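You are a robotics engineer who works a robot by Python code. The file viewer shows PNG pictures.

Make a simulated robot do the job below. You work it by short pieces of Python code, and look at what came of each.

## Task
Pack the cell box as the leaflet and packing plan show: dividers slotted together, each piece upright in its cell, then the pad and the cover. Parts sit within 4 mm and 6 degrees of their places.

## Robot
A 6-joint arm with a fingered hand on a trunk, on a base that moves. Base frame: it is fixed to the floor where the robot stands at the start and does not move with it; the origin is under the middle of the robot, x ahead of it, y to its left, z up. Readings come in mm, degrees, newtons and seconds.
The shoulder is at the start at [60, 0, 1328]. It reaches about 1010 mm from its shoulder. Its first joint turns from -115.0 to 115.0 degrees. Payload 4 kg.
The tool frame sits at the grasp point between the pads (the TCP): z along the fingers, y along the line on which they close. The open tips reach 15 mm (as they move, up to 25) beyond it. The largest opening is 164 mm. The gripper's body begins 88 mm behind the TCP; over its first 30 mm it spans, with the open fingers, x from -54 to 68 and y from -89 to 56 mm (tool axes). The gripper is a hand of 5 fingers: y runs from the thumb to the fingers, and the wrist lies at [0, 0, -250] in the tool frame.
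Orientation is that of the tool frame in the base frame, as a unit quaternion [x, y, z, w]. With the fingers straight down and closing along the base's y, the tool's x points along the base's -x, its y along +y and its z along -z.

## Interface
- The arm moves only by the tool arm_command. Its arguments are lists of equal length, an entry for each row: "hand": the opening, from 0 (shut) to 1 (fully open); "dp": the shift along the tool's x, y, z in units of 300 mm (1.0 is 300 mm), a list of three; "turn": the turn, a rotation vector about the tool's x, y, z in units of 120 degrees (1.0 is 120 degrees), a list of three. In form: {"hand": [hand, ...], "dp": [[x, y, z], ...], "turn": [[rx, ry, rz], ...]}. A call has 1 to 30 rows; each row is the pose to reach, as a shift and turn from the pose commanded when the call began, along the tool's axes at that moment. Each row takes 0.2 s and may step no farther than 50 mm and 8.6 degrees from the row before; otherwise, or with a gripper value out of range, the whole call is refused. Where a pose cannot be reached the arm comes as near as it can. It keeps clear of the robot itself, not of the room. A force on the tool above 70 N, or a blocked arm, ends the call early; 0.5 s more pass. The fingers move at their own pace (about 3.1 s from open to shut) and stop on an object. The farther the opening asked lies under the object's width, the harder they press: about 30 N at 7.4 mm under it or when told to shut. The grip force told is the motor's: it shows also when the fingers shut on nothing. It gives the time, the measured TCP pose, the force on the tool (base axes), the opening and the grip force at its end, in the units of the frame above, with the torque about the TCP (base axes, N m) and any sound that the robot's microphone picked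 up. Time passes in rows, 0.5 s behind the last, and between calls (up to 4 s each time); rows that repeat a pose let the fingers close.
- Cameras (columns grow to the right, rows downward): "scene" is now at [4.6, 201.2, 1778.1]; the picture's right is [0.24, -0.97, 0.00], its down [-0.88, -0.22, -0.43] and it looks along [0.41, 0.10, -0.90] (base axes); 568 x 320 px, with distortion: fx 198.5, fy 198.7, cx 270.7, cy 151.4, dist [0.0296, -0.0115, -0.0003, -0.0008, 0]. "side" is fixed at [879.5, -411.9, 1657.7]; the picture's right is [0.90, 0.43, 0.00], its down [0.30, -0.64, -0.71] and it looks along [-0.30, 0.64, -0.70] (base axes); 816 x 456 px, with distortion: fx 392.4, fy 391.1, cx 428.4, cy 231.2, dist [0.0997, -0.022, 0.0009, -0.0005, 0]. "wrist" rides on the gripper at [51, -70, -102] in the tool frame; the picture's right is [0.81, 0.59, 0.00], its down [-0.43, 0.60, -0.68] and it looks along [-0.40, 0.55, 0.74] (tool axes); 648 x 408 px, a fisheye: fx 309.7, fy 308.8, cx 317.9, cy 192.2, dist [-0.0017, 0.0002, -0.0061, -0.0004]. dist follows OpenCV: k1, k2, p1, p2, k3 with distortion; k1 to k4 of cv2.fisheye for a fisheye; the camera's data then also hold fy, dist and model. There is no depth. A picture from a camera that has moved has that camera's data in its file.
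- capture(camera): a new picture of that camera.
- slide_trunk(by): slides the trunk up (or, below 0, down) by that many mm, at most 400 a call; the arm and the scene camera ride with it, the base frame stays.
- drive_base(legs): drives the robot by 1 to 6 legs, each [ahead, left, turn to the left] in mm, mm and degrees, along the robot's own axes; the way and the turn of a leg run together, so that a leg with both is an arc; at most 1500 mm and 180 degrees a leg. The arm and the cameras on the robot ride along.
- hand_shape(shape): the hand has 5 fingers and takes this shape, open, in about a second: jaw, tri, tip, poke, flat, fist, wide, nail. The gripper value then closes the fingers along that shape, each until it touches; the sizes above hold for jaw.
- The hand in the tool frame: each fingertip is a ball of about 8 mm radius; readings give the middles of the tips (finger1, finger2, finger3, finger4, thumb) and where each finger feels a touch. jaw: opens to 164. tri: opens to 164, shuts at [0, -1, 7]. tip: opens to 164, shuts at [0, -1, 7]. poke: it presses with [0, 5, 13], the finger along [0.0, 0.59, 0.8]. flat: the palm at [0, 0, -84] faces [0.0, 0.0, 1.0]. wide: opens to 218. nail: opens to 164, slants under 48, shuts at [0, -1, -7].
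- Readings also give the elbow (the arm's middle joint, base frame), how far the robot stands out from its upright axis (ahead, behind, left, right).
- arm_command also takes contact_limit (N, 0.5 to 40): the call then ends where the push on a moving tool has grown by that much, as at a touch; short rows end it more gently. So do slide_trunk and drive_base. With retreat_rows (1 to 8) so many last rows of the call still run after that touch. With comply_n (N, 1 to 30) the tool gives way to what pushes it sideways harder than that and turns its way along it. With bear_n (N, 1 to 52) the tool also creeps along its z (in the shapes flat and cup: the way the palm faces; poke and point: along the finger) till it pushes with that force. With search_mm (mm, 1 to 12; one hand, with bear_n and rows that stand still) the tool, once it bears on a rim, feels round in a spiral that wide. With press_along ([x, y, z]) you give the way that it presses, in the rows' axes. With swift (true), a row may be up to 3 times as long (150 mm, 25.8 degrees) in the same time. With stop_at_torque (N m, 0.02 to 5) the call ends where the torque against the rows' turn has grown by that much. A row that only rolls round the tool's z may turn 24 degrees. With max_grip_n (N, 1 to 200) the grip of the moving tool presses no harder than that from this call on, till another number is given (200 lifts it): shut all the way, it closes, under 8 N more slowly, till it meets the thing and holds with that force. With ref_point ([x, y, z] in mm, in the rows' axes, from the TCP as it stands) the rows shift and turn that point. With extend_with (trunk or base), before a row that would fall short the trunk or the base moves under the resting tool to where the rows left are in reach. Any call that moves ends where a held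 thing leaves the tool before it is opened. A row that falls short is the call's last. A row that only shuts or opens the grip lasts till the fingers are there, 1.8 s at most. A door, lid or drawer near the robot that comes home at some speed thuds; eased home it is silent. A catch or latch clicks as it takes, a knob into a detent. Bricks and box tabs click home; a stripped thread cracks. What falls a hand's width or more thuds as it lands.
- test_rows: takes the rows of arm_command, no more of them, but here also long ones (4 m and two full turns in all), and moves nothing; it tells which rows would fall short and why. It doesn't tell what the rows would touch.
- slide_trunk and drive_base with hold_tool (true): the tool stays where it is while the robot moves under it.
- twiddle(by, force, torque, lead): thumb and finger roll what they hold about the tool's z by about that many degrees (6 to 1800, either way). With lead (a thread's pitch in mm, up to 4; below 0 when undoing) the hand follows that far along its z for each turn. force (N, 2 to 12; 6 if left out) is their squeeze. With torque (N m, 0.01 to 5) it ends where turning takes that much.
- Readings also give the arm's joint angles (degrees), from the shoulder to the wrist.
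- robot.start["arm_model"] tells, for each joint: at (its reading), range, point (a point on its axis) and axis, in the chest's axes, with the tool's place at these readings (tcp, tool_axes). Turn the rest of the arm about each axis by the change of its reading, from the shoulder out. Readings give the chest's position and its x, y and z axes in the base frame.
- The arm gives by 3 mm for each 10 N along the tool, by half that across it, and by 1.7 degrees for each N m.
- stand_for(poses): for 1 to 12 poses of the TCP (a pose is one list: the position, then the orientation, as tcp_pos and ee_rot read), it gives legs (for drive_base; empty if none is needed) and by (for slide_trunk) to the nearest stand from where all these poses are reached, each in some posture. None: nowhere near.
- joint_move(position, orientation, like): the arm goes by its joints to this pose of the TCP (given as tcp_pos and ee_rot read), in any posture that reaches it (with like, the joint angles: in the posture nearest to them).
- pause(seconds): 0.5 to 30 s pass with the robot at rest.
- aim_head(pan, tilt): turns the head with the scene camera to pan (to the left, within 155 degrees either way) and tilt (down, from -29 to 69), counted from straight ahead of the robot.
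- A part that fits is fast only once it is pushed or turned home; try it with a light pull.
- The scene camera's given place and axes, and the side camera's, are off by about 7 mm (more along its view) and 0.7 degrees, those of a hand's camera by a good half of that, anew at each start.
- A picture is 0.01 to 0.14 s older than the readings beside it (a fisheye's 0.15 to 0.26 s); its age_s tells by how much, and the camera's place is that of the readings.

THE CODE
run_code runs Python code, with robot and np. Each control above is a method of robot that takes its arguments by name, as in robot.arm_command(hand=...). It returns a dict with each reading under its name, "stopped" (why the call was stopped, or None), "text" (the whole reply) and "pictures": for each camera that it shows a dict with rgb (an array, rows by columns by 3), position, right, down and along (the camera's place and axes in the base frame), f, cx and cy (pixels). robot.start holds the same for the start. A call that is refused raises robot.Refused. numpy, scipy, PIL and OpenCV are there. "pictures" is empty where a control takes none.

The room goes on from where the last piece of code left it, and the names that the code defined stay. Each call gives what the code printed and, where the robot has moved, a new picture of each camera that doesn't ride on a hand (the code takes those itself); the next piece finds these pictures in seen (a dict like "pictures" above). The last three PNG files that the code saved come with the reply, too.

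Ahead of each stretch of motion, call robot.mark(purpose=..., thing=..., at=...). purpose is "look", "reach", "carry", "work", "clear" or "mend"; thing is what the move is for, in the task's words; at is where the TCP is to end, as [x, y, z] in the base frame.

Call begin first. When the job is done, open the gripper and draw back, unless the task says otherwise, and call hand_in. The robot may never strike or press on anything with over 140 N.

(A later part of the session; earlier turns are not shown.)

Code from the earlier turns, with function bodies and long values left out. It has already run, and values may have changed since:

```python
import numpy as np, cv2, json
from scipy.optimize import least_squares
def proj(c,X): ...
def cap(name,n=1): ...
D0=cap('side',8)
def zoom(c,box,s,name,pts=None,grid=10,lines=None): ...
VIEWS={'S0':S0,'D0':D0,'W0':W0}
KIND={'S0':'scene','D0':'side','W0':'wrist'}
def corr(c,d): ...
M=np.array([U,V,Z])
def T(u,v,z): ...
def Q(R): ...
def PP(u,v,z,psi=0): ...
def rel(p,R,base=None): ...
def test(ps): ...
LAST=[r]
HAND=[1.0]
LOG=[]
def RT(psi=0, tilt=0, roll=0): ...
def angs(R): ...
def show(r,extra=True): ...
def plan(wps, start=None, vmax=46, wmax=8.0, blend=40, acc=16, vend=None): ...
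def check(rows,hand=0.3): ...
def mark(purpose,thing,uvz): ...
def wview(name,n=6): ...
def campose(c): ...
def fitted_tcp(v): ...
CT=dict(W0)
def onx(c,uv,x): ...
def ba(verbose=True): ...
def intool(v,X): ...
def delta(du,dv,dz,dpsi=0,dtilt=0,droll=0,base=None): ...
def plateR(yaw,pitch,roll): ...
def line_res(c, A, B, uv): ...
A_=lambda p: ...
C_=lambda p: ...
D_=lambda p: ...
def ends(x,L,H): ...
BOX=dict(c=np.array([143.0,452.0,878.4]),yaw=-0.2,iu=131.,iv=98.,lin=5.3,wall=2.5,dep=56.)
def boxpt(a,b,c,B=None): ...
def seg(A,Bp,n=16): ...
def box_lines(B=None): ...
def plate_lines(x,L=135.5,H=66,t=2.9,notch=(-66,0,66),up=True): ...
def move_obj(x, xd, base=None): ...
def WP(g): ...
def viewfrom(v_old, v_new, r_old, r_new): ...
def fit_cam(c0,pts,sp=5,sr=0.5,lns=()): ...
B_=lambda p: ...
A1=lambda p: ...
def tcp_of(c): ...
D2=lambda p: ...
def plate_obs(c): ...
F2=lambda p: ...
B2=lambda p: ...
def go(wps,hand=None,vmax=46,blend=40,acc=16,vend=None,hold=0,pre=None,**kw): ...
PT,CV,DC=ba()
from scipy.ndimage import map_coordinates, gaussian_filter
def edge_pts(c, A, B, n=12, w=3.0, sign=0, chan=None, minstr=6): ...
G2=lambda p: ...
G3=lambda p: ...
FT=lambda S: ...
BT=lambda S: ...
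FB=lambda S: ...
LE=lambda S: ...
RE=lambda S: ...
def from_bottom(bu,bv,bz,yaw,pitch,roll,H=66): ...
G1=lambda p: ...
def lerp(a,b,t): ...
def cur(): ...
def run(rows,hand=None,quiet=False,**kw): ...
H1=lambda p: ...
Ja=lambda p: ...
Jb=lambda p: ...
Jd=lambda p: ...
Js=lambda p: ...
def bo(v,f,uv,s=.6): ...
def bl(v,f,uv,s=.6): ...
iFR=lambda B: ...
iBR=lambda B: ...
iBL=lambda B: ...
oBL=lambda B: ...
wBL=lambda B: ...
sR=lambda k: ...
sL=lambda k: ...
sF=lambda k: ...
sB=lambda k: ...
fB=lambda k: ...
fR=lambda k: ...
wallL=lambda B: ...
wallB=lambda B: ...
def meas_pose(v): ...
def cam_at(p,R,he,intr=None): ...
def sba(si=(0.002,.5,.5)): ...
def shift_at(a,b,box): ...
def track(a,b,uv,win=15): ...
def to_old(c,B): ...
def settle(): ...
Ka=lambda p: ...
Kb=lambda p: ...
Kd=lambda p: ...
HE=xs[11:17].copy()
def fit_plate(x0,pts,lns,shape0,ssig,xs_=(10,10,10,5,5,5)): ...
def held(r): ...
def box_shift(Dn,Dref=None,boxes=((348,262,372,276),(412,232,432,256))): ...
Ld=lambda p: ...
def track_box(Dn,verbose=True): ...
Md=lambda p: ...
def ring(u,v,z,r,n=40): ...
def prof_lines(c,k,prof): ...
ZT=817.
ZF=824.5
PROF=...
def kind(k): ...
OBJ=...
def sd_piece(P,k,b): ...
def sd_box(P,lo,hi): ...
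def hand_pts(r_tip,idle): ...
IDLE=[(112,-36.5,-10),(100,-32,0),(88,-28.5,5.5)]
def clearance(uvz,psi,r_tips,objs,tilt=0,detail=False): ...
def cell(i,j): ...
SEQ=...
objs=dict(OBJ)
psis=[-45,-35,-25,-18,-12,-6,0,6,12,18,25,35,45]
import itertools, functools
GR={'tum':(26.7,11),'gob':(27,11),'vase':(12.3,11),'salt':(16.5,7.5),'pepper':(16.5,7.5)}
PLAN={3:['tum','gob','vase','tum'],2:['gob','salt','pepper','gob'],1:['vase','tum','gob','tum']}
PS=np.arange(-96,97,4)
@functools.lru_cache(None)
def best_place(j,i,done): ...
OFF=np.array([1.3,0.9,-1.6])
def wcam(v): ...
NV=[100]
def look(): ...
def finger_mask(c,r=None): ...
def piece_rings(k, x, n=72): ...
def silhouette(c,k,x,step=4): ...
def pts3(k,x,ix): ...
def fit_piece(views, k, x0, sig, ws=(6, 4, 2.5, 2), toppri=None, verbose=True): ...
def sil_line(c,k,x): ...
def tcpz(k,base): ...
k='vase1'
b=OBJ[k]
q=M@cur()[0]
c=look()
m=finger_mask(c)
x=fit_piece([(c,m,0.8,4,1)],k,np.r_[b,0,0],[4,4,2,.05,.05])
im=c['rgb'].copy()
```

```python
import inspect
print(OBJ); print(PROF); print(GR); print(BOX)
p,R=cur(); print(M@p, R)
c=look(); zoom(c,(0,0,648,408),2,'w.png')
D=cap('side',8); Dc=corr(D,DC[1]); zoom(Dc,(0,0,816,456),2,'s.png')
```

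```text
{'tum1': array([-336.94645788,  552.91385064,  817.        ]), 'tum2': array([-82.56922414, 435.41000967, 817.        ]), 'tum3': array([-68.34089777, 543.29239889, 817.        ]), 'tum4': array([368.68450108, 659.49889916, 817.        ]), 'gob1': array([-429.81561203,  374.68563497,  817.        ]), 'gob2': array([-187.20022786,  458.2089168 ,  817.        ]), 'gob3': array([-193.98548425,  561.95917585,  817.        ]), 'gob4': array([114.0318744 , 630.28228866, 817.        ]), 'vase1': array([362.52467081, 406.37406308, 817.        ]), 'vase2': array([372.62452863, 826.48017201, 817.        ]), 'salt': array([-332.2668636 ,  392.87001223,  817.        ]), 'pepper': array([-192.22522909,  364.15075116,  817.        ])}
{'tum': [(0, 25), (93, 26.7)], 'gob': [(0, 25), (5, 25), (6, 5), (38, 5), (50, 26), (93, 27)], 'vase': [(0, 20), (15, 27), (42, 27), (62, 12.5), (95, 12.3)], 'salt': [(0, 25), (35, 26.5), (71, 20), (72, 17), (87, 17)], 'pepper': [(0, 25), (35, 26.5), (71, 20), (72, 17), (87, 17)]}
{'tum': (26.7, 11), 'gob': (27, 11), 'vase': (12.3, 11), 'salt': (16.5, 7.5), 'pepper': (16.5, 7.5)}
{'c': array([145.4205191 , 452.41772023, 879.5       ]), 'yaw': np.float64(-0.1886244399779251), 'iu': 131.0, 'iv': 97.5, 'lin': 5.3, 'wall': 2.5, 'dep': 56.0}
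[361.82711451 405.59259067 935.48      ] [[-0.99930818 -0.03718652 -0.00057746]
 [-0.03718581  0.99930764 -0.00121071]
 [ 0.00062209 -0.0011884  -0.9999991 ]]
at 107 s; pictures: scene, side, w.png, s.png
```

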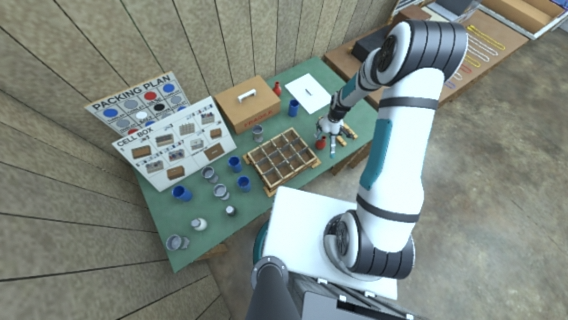

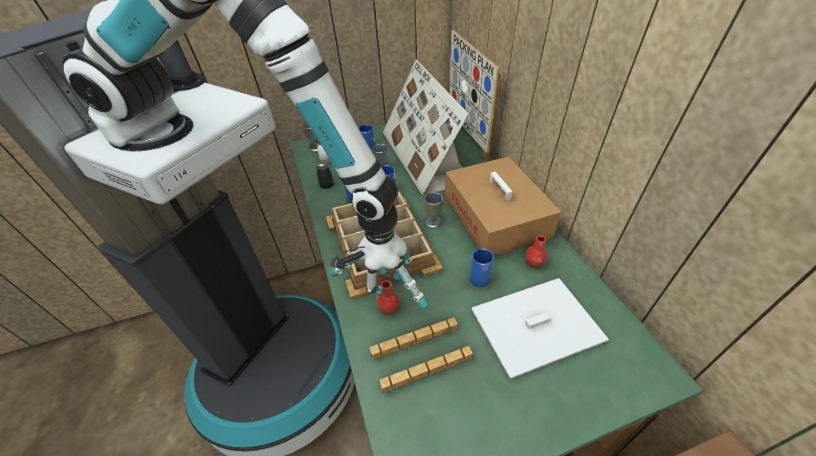

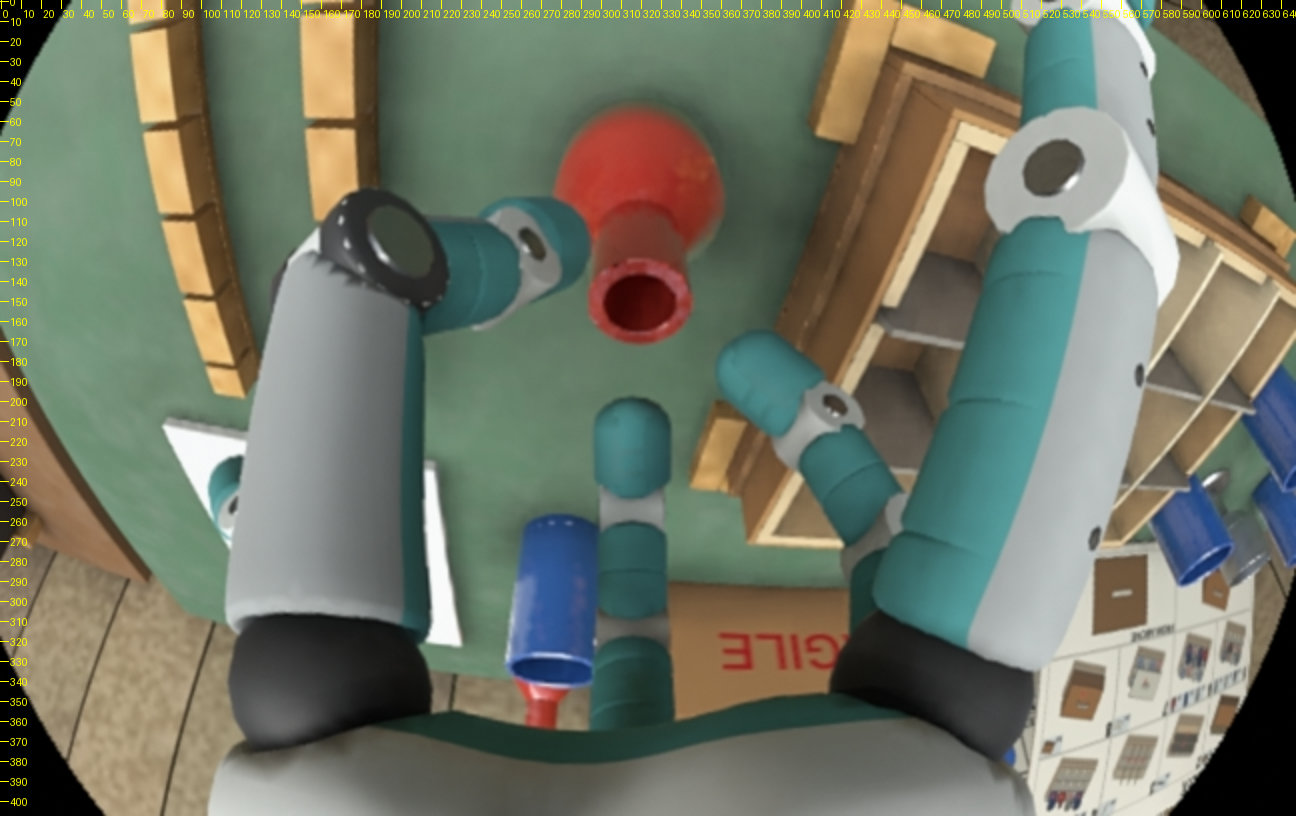

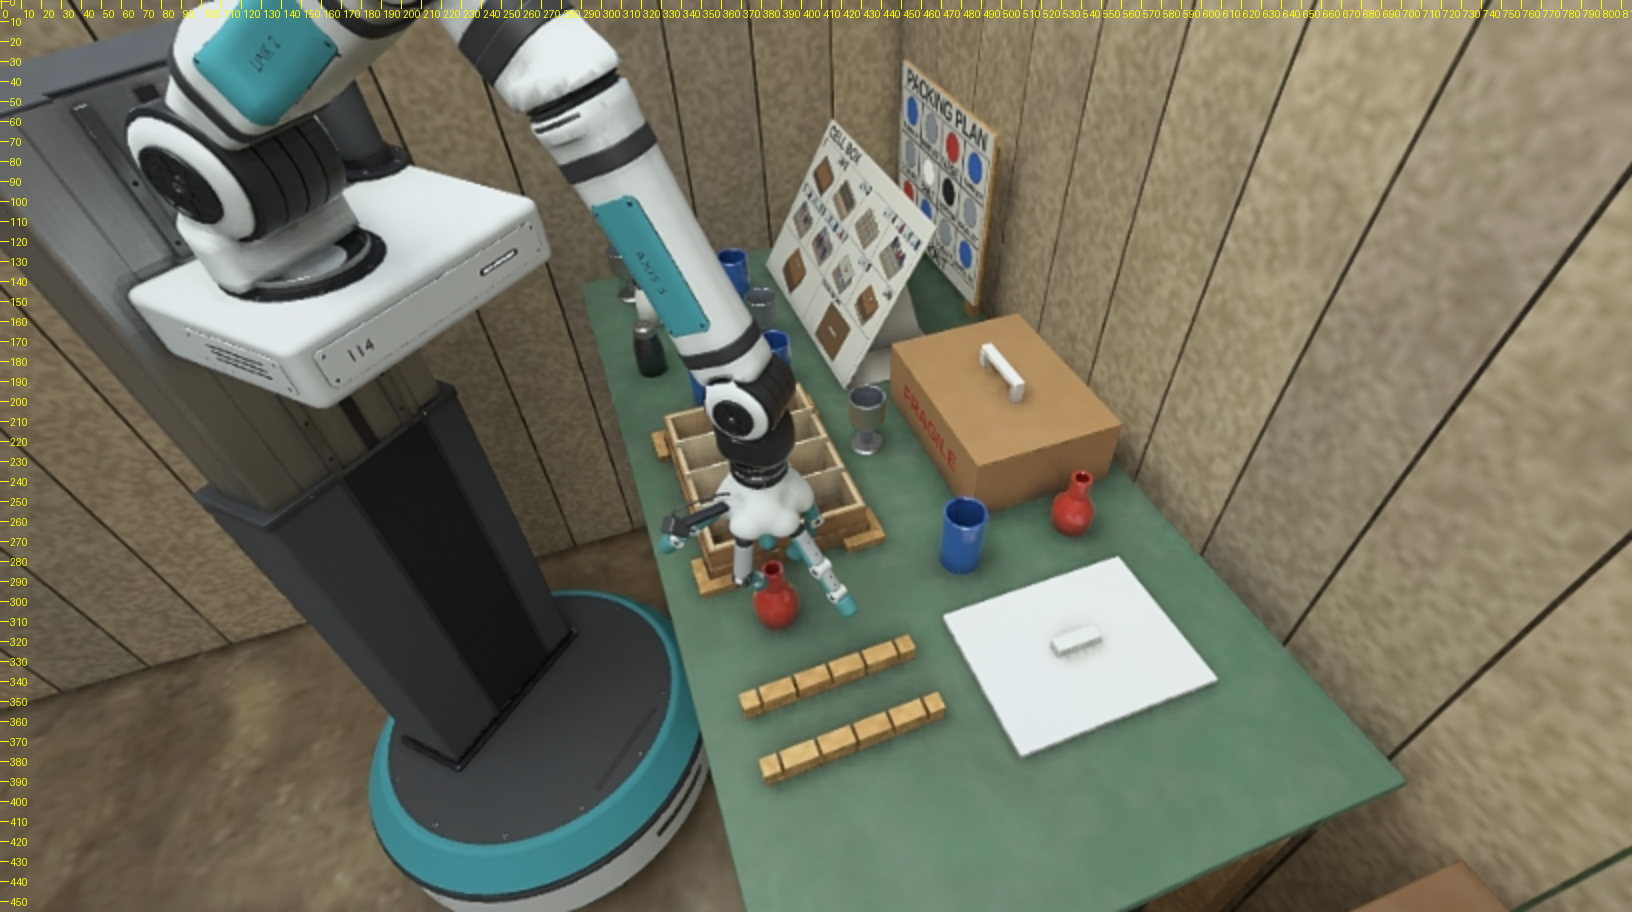

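```python
print(LOG[-1]['text']); print(M@T(1,2,3), M)
p,R=c['tcp']; print(M@p, angs(R))
```

```text
time: 106.8
tcp_pos: [542.7, 49.7, 936.9]
ee_rot: [-0.02, 1.0, -0.001, 0.0]
force: [-0.3, 1.1, 0.1]
mean force: [0.13, 0.29, 0.34]
ft_torque: [0.0, 0.0, 0.02]
width: 41.7
grasp_force: 0.0
shape: tri
fingertips: [[111.6, -37.1, -11.1], [17.5, 23.7, 7.0], [-17.4, 22.8, 6.5], [-112.6, -35.8, -10.2], [-0.7, -28.4, 6.0]]
joint angles: [-5.9, 46.8, 0.0, 109.3, -0.3, 23.9, -86.2]
elbow: [338.9, 30.5, 1540.6]
trunk travel left (down, up): [-856.0, 134.0]
robot x, y, heading: [1.5, -0.7, 0.2]
stands out: [670.0, 308.0, 308.0, 308.0]
chest position: [1.7, 1.1, 1326.6]
chest axes: [[1.0, 0.0, -0.0018], [0.0, 1.0, -0.0011], [0.0018, 0.0011, 1.0]]
head pan, tilt: [13.8, 64.7]
[1. 2. 3.] [[ 0.73209543 -0.68120209  0.        ]
 [ 0.68120209  0.73209543  0.        ]
 [ 0.          0.          1.        ]]
[364.73373503 406.78249903 934.59765354] [45.27151997  0.01516929  0.13092752]
at 107 s; pictures: none, as the robot has not moved
```

```python
mark('reach','vase',(361.7,407.2,909.6))
w=delta(-1.7,1.4,-26.6)
rows=plan([(M@w[0],w[1])])
r=run(rows+[rows[-1]],[HAND[0]]*len(rows)+[0.0],max_grip_n=12)
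c=look(); show(LAST[0]); m=finger_mask(c)
x=fit_piece([(c,m,0.6,3,1)],'vase1',[363,408.1,817.2,0,0],[4,4,0.5,3,3])
print(M@c['tcp'][0])
zoom(c,(200,0,440,240),4,'w.png',lines=[sil_line(c,'vase1',x)])
```

```text
t 108.9 uvz [359.5 407.7 908.7] psi,tilt,roll [45.23  0.    0.11] F [-0.3  0.2  0.1] Tq [-0.02 -0.01 -0.02] w 20.7 g 7.0 stop None
    fingertips: [[111.6, -37.1, -11.1], [11.1, 14.1, 7.6], [-10.4, 14.2, 7.1], [-112.6, -35.8, -10.2], [0.1, -19.5, 7.1]]
    touch: [-, [6.4, 8.8, 6.7], [-6.1, 9.2, 6.8], -, [0.7, -13.6, 7.3]]
    joint angles: [-6.3, 50.5, 0.0, 107.9, -0.3, 21.6, -85.8]
    joints allow a turn about the tool's z of: [260.0, -80.0]
    est [359.9 407.2 908.8] [45.12  0.03  0.08]
t 109.4 uvz [359.5 407.5 908.2] psi,tilt,roll [45.23  0.    0.11] F [-0.3  0.9  0.2] Tq [ 0.01 -0.01  0.02] w 20.5 g 8.6 stop None
    mean force: [-0.32, 0.2, -0.03]
    fingertips: [[103.0, -34.4, -2.6], [10.0, 13.9, 6.8], [-11.1, 13.5, 5.8], [-99.7, -33.4, 0.1], [0.5, -19.3, 6.5]]
    touch: [-, [4.6, 9.9, 6.6], [-7.0, 8.9, 5.8], -, [0.2, -13.1, 5.7]]
    joint angles: [-6.3, 50.5, 0.0, 107.9, -0.3, 21.5, -85.8]
vase1 bottom [363.  409.5 817.6] top offset [ 0. -3.] n [62] inl 0.89 sd [0.1 0.2 0.4 0.2 0.8]
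[361.22481956 407.94125188 906.29924654]
at 109 s; pictures: scene, side, w.png
```

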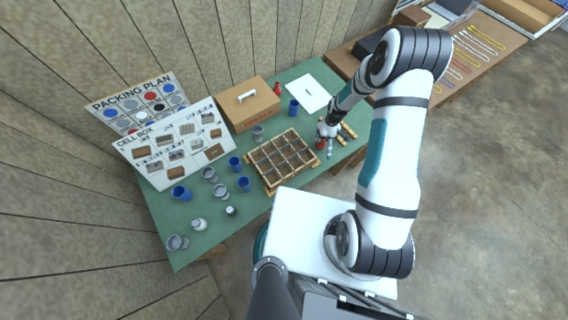

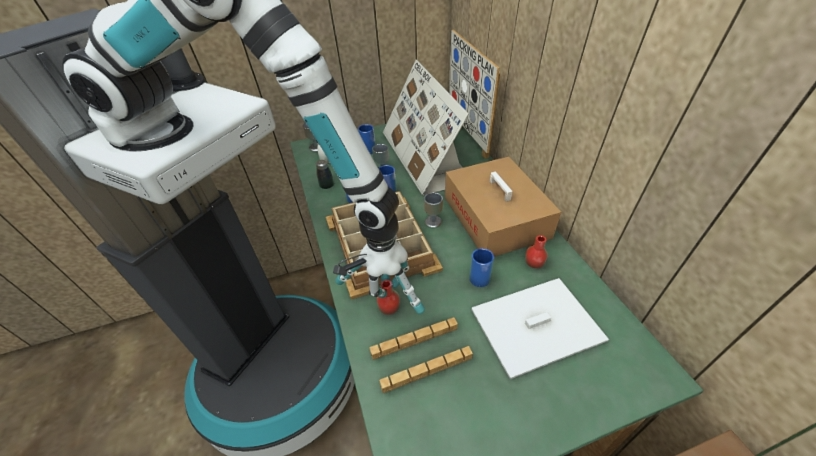

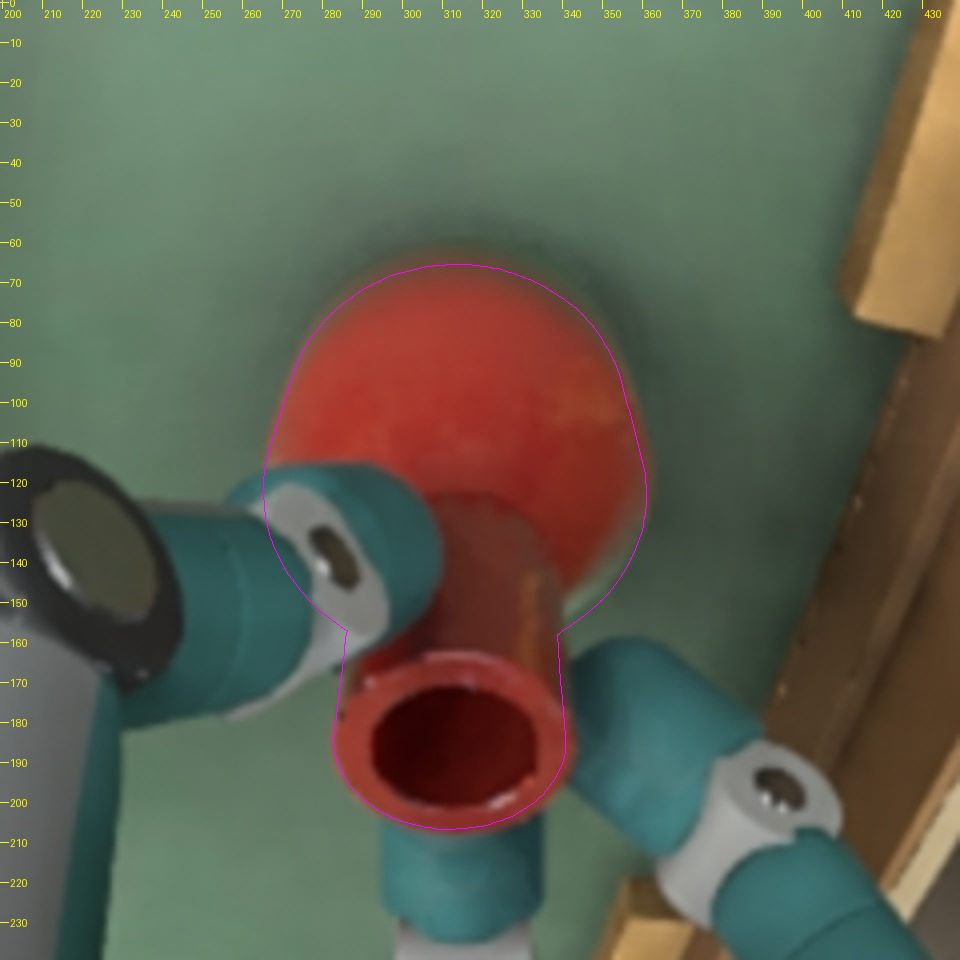

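```python
OFFa=np.array(OFF,float)
def tgt(u,v,z): return np.array([u,v,z],float)-OFFa
def inhand(c,k,x):
    p,R=c['tcp']; b=T(*x[:3]); t=T(x[0]+x[3],x[1]+x[4],x[2]+PROF[kind(k)][-1][0]); return R.T@(b-p),R.T@(t-p)
def predict(c,bt):
    p,R=c['tcp']; b=M@(p+R@bt[0]); t=M@(p+R@bt[1]); return [*b,t[0]-b[0],t[1]-b[1]]
BT=inhand(c,'vase1',x); print(np.round(BT,1))
cc=cell(3,3); print(cc)
objs={k:v for k,v in OBJ.items() if k!='vase1'}
for psi in (-10,0,10,20): print(psi,clearance((*cc,tcpz('vase1',ZF)),psi,[20,26],objs))
mark('carry','vase',tgt(*cc,tcpz('vase1',ZF)))
p0=M@cur()[0]
r=go([((p0[0],p0[1],1003),RT(45)),(tgt(cc[0]-1,cc[1]-1,1000),RT(5)),(tgt(cc[0]-1,cc[1]-1,990),RT(5))],hand=0.0,blend=35)
c=look(); m=finger_mask(c); x0=predict(c,BT); print(np.round(x0,1),M@c['tcp'][0])
x=fit_piece([(c,m,0.6,3,1)],'vase1',x0,[4,4,1,4,4],toppri=(np.array(x0[:2])+x0[3:5],1.0))
zoom(c,(0,0,648,408),2,'w.png',lines=[sil_line(c,'vase1',x)]+[proj(c,seg(*l,12)) for l in box_lines()] if False else [sil_line(c,'vase1',x)])
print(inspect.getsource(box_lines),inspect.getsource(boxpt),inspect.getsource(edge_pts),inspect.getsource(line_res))
```

```text
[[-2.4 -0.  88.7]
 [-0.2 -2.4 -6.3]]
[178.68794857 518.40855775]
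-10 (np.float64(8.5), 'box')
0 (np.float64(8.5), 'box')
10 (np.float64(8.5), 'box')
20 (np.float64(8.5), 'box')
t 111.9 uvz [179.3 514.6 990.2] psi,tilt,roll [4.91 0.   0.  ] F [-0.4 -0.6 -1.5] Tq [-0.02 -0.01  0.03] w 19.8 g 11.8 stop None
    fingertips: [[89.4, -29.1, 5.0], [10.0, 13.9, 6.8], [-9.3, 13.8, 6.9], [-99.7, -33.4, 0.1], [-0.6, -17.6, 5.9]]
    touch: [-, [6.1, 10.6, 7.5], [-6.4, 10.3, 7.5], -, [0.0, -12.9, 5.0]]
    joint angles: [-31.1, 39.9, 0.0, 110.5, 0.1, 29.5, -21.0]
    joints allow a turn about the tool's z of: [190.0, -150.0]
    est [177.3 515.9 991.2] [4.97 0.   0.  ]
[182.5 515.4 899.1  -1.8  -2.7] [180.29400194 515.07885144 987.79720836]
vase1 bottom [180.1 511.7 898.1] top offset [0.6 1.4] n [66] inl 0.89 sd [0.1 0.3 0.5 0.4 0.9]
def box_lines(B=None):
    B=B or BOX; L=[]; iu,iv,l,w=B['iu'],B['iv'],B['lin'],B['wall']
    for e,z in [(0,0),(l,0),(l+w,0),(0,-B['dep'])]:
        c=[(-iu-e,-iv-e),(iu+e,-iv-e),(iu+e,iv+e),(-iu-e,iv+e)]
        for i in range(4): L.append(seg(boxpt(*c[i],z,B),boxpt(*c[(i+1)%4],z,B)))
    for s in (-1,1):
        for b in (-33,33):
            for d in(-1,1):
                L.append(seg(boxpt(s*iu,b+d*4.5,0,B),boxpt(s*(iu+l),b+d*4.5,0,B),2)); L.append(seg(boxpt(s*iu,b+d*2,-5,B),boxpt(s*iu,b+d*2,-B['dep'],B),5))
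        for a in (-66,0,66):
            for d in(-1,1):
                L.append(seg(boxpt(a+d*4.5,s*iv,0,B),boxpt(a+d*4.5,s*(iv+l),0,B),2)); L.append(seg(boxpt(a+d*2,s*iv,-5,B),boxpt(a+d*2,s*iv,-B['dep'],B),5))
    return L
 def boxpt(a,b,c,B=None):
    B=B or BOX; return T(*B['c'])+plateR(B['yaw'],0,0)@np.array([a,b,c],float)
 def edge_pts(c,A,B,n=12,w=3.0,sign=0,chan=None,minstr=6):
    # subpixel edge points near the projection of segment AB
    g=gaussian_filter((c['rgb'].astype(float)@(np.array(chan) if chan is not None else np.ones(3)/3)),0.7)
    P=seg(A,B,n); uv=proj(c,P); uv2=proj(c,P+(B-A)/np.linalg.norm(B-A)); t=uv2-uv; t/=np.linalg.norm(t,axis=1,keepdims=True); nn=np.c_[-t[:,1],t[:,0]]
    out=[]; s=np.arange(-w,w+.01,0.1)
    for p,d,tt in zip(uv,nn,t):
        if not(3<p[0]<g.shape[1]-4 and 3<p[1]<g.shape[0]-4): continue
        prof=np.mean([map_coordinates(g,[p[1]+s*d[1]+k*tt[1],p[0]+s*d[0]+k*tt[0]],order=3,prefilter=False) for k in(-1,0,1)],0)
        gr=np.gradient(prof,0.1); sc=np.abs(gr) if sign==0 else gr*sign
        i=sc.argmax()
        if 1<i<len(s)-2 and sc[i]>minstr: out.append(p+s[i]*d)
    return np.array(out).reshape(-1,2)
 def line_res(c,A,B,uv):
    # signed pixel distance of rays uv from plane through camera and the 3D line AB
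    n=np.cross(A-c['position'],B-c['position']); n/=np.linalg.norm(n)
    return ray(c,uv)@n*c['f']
at 112 s; pictures: scene, side, w.png
```

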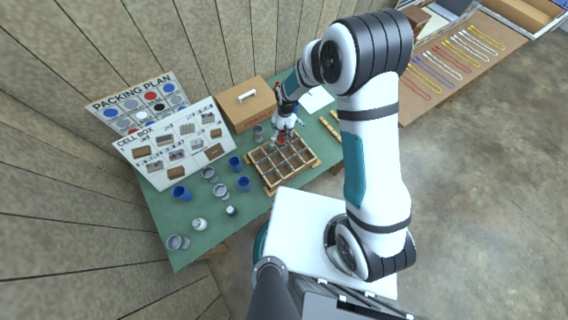

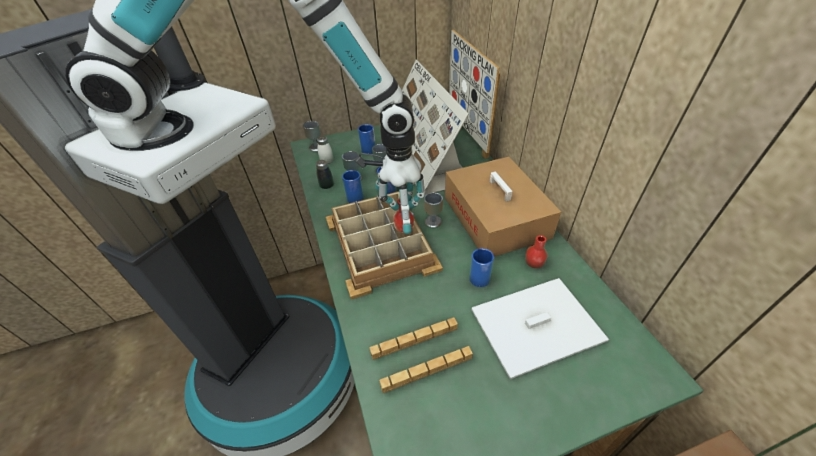

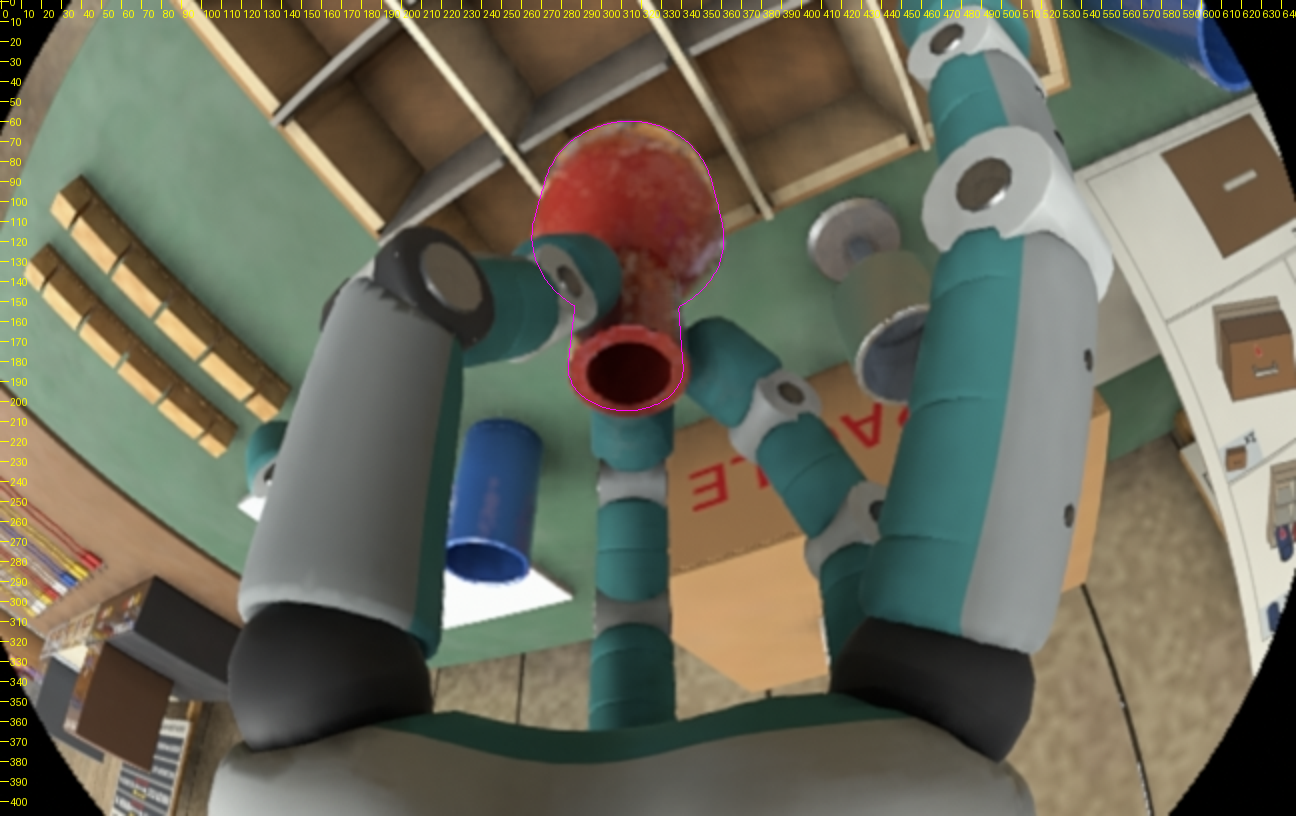

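```python
def grid_segs(B=None):
    B=B or BOX; S=[]
    A=[-131,-66.1,0,66.1,131]; Bv=[-97.5,-33.05,33.05,97.5]
    for a in A[1:-1]:
        for b0,b1 in zip(Bv[:-1],Bv[1:]):
            for d in(-1.5,1.5): S.append((boxpt(a+d,b0+5,10,B),boxpt(a+d,b1-5,10,B)))
    for b in Bv[1:-1]:
        for a0,a1 in zip(A[:-1],A[1:]):
            for d in(-1.5,1.5): S.append((boxpt(a0+5,b+d,10,B),boxpt(a1-5,b+d,10,B)))
    return S
def rim_segs(B=None):
    B=B or BOX; S=[]
    A=[-131,-66.1,0,66.1,131]; Bv=[-97.5,-33.05,33.05,97.5]
    for s in(-1,1):
        for e in (0,5.3):
            for b0,b1 in zip(Bv[:-1],Bv[1:]): S.append((boxpt(s*(131+e),b0+8,0,B),boxpt(s*(131+e),b1-8,0,B)))
            for a0,a1 in zip(A[:-1],A[1:]): S.append((boxpt(a0+8,s*(97.5+e),0,B),boxpt(a1-8,s*(97.5+e),0,B)))
    return S
def vis(c,X): 
    d=X-c['position']; return (d@c['along'])/np.linalg.norm(d,axis=1)>0.3
def glines(c): return [proj(c,seg(*l,6)) for l in grid_segs()+rim_segs() if vis(c,seg(*l,6)).all()]
zoom(c,(80,0,540,140),3.5,'w.png',lines=glines(c))
```

```text
at 112 s; pictures: w.png
```

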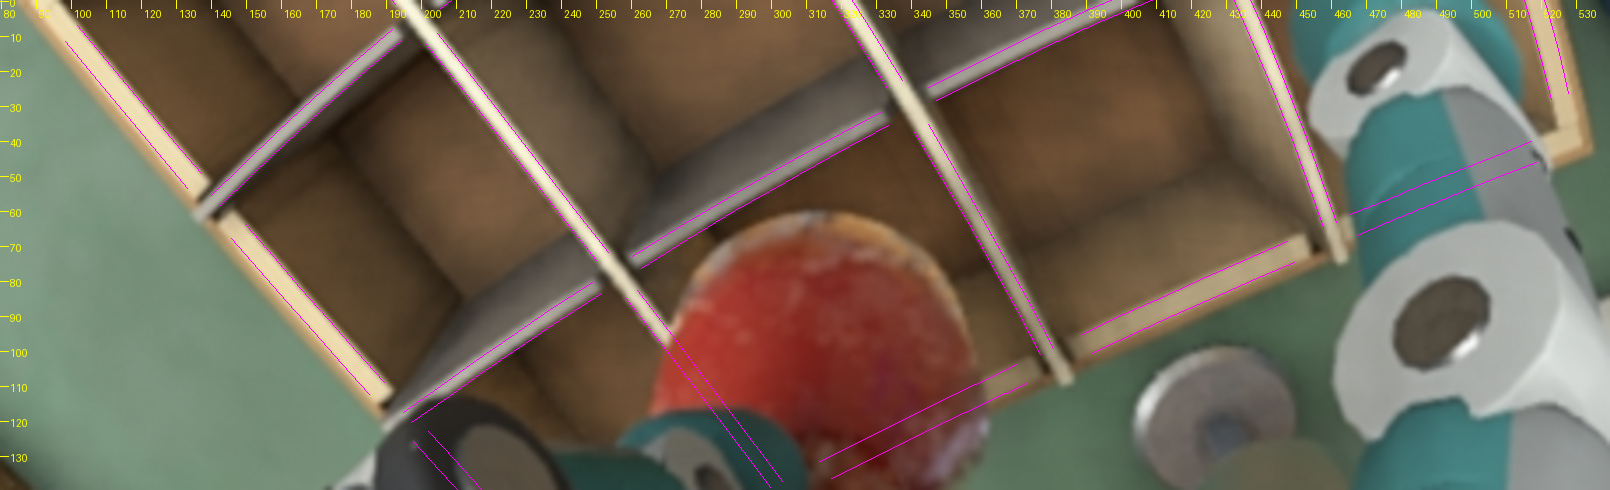

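```python
def lower(du,dv,dz,lim=3.0,first=5,dtilt=0,droll=0,last=(2.0,1.5,1.0)):
    a=delta(du,dv,-first,0,dtilt,droll); e=delta(du,dv,dz,0,dtilt,droll); b=cur()
    rows=[lerp(b,(a[0]+[0,0,first*0.5],a[1]),0.6),a] if np.hypot(du,dv)>1.5 or abs(dtilt)+abs(droll)>0.5 else [a]
    L=-dz-first; body=L-sum(last); n=max(1,int(np.ceil(body/5.0)))
    s=np.r_[np.linspace(0,body,n+1)[1:],body+np.cumsum(last)]
    rows+=[lerp(a,e,t/L) for t in s]
    return run(rows,contact_limit=lim)
r=lower(-1.4,5.5,-(898.1-ZF)-1.0)
c=look(); show(LAST[0]); m=finger_mask(c); BT=inhand(wcam('W%d'%(NV[0]-1)),'vase1',x); x0=predict(c,BT); print(np.round(x0,1),M@c['tcp'][0])
zoom(c,(0,0,648,408),2,'w.png',lines=[sil_line(c,'vase1',x0)]+glines(c))
```

```text
t 116.7 uvz [174.6 520.8 916.7] psi,tilt,roll [ 4.91  0.04 -0.11] F [ 0.3 -0.  -1.4] Tq [ 0.01 -0.01 -0.01] w 20.0 g 11.7 stop None
    fingertips: [[89.4, -29.1, 5.0], [10.0, 13.9, 6.8], [-9.8, 14.0, 8.0], [-99.7, -33.4, 0.1], [-0.6, -17.6, 5.9]]
    touch: [-, [6.3, 11.0, 6.8], [-6.6, 10.4, 7.2], -, [-0.6, -13.3, 6.2]]
    joint angles: [-31.7, 50.4, 0.0, 105.9, 0.3, 23.4, -20.6]
    joints allow a turn about the tool's z of: [190.0, -150.0]
    est [175.5 521.3 916.6] [ 4.95  0.01 -0.03]
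t 117.2 uvz [174.6 520.8 916.9] psi,tilt,roll [ 4.91  0.04 -0.11] F [ 0.1  0.1 -1.9] Tq [-0.01  0.    0.02] w 19.7 g 11.8 stop None
    mean force: [-0.03, 0.15, -1.49]
    fingertips: [[89.4, -29.1, 5.0], [10.0, 13.9, 6.8], [-10.5, 14.3, 6.4], [-99.7, -33.4, 0.1], [-0.6, -17.6, 5.9]]
    touch: [-, [6.1, 9.8, 7.0], [-6.1, 10.1, 6.3], -, [-0.4, -13.1, 5.8]]
    joint angles: [-31.7, 50.4, 0.0, 105.9, 0.3, 23.4, -20.6]
[176.3 518.2 825.3   0.6   1.4] [176.42408101 521.56066583 914.94280002]
at 117 s; pictures: scene, side, w.png
```

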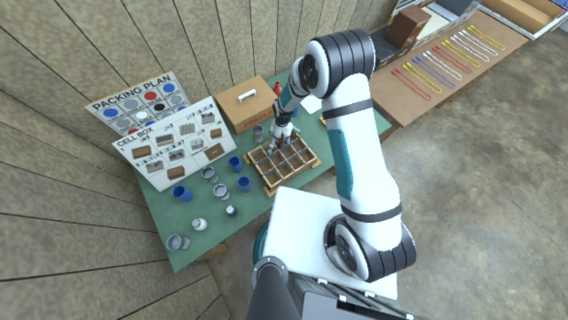

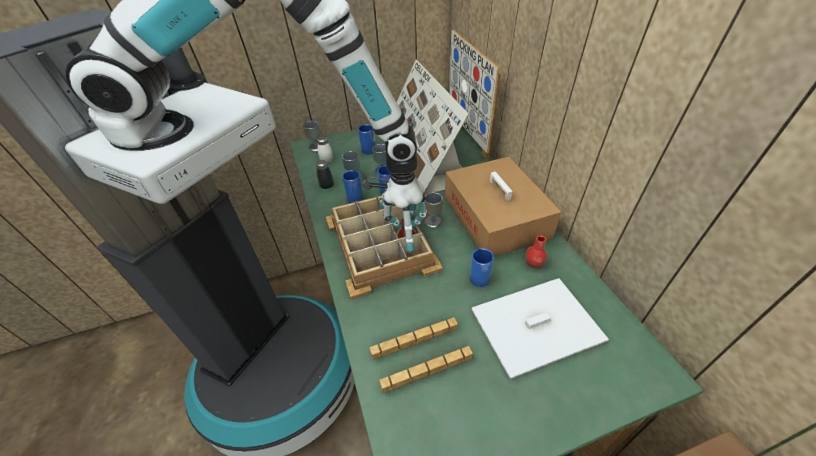

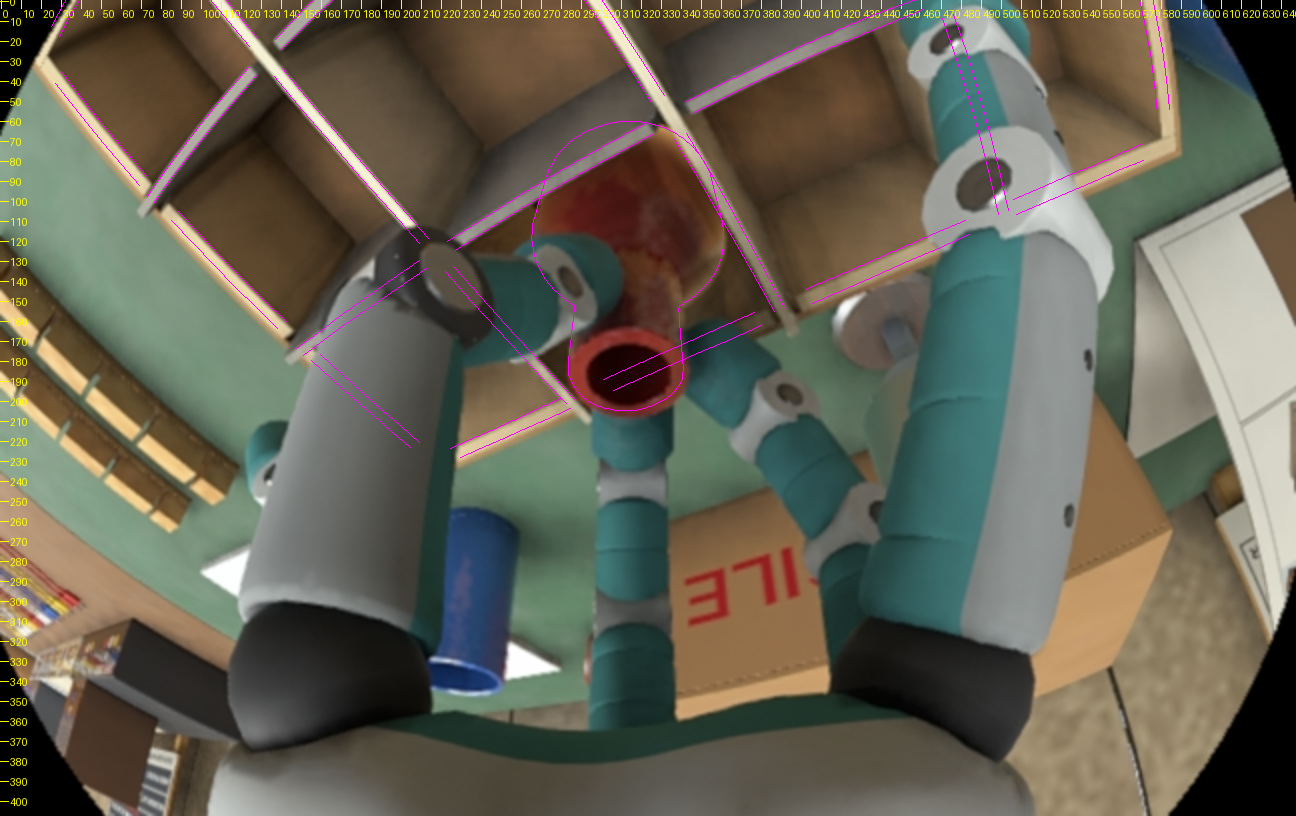

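```python
r=run([delta(1.5,0,-0.7),delta(2,0,-1.6),delta(2,0,-2.5)],contact_limit=3)
c=look(); show(LAST[0]); x0=predict(c,BT); print(np.round(x0,1),M@c['tcp'][0])
```

```text
t 118.1 uvz [177.5 521.  913.9] psi,tilt,roll [ 4.91  0.04 -0.11] F [ 0.3 -0.4  0. ] Tq [-0.01 -0.01  0.01] w 19.7 g 12.1 stop None
    fingertips: [[89.4, -29.1, 5.0], [10.0, 13.9, 6.8], [-10.5, 14.3, 6.4], [-99.7, -33.4, 0.1], [-0.6, -17.6, 5.9]]
    touch: [-, [6.8, 9.4, 7.3], [-6.0, 10.0, 6.5], -, [-0.2, -12.7, 5.8]]
    joint angles: [-31.4, 50.8, 0.0, 105.6, 0.3, 23.3, -20.9]
    joints allow a turn about the tool's z of: [190.0, -150.0]
    est [177.5 521.2 914.1] [ 4.94  0.02 -0.06]
t 118.7 uvz [177.6 521.  913.9] psi,tilt,roll [ 4.91  0.04 -0.11] F [-0.4  0.4  0.6] Tq [-0.01 -0.01 -0.01] w 19.7 g 12.2 stop None
    mean force: [0.31, -0.14, -0.18]
    fingertips: [[89.4, -29.1, 5.0], [10.0, 13.9, 6.8], [-10.5, 14.3, 6.4], [-99.7, -33.4, 0.1], [-0.6, -17.6, 5.9]]
    touch: [-, [6.3, 10.8, 6.9], [-6.1, 10.1, 6.2], -, [-0.1, -13.7, 6.2]]
    joint angles: [-31.4, 50.8, 0.0, 105.6, 0.3, 23.4, -21.0]
[179.3 518.1 822.4   0.6   1.3] [179.46033275 521.40401802 912.11001002]
at 119 s; pictures: scene, side
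```

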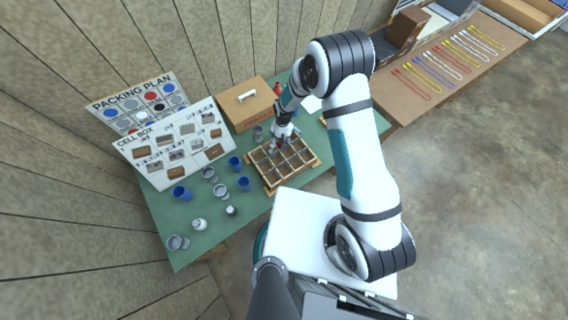

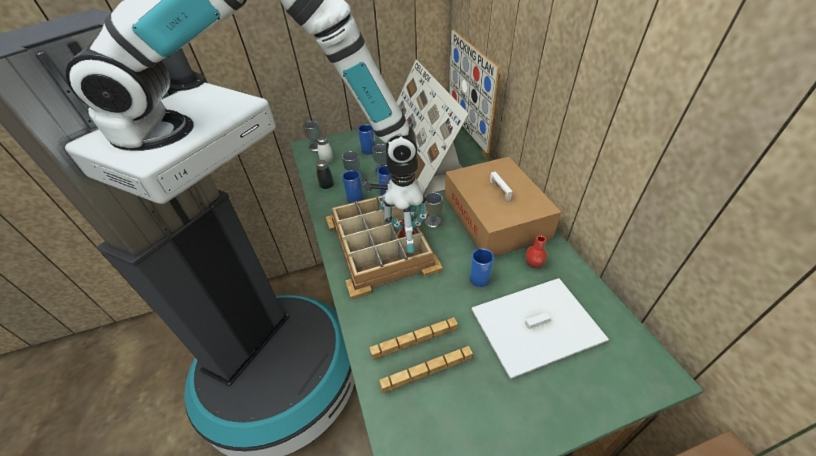

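```python
ZF=823.2
PLACED={}
def setplaced(k,i,j,xy=None):
    cc=cell(i,j) if xy is None else xy; OBJ[k]=np.array([cc[0],cc[1],ZF]); PLACED[k]=(i,j)
def others(k): return {n:v for n,v in OBJ.items() if n!=k}
setplaced('vase1',3,3,(179.3,518.5))
k='tum4'
for psi in (-30,-20,-15,-10,0,10): print(psi,clearance((*OBJ[k][:2],tcpz(k,ZT)),psi,[35,44],others(k)),clearance((*cell(4,3),tcpz(k,ZF)),psi,[35,39],others(k)))
print(IDLE)
```

```text
-30 (np.float64(12.611028074718092), 'cover') (np.float64(3.6770752417481702), 'vase1')
-20 (np.float64(31.636480659014993), 'cover') (np.float64(-1.2301633615146486), 'vase1')
-15 (np.float64(27.19696825191317), 'cover') (np.float64(-0.9262814393938932), 'vase1')
-10 (np.float64(22.916997580140986), 'cover') (np.float64(1.264899244124397), 'vase1')
0 (np.float64(15.119288322440902), 'cover') (np.float64(5.2000000000000455), 'box')
10 (np.float64(10.202455440293647), 'cover') (np.float64(5.2000000000000455), 'box')
[(112, -36.5, -10), (100, -32, 0), (88, -28.5, 5.5)]
at 119 s; pictures: none, as the robot has not moved
```

```python
def release(w,thing):
    p=M@cur()[0]; mark('clear',thing,(p[0],p[1],p[2]+40)); return run([cur()],hand=[w/164],quiet=True)
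def to_hover(k,psi,w,thing,via=(),zup=968,zh=None,blend=30,wait_z=938):
    p=M@cur()[0]; R=cur()[1]; h0=HAND[0]; o=OBJ[k]; zh=zh or tcpz(k,ZT)+GR[kind(k)][1]+14
    mark('reach',thing,tgt(o[0],o[1],tcpz(k,ZT)))
    wps=[((p[0],p[1],zup),R)]+list(via)+[(tgt(o[0],o[1],max(zup-5,zh+15)),RT(psi)),(tgt(o[0],o[1],zh),RT(psi))]
    st={'free':False}
    def hf(q,i,n):
        if (M@q)[2]>wait_z+8: st['free']=True
        return w/164 if st['free'] else h0
    return go(wps,hand=hf,blend=blend)
def fit_standing(k,c,use_side=True,sig=4):
    m=finger_mask(c); o=OBJ[k]
    return fit_piece([(c,m,0.6,3,1)],k,[o[0],o[1],ZT,0,0],[sig,sig,0.3,0.1,0.1])
r=release(38,'vase'); show(r)
r=to_hover('tum4',-5,72,'tumbler')
c=look(); x=fit_standing('tum4',c); print(M@c['tcp'][0])
zoom(c,(0,0,648,408),2,'w.png',lines=[sil_line(c,'tum4',x)])
D=cap('side',8); Dc=corr(D,DC[1]); zoom(Dc,(320,170,560,330),5,'s.png',lines=[sil_line(Dc,'tum4',x),sil_line(Dc,'vase1',[*OBJ['vase1'],0,0])])
```

```text
t 120.2 uvz [177.7 521.9 913.9] psi,tilt,roll [ 4.91  0.04 -0.11] F [ 0.4 -0.2  0. ] Tq [ 0.02  0.01 -0.01] w 37.2 g 0.0 stop None
    mean force: [0.19, 0.02, 0.32]
    fingertips: [[110.8, -36.9, -9.5], [16.8, 22.1, 6.8], [-14.4, 21.9, 6.8], [-110.1, -35.5, -10.4], [0.0, -27.2, 7.1]]
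    joint angles: [-31.3, 51.0, 0.0, 105.5, 0.3, 23.3, -20.9]
    joints allow a turn about the tool's z of: [190.0, -150.0]
t 122.4 uvz [367.5 662.  931.1] psi,tilt,roll [-4.71  0.15 -0.06] F [-0.5  0.2  0.7] Tq [ 0.01 -0.01 -0.02] w 70.4 g 0.0 stop None
    fingertips: [[111.9, -35.6, -10.4], [25.6, 35.1, 7.4], [-26.4, 34.7, 6.6], [-113.2, -35.6, -10.5], [-0.2, -44.1, 7.0]]
    joint angles: [-19.4, 73.0, 0.0, 53.7, 0.3, 53.1, -23.1]
    joints allow a turn about the tool's z of: [190.0, -150.0]
    est [367.4 659.6 932.2] [-4.91  0.05 -0.02]
tum4 bottom [368.2 657.9 818. ] top offset [0.1 0.1] n [93] inl 0.76 sd [0.1 0.1 0.2 0.1 0.1]
[369.52832974 662.47142895 929.40694337]
at 123 s; pictures: scene, side, w.png, s.png
```

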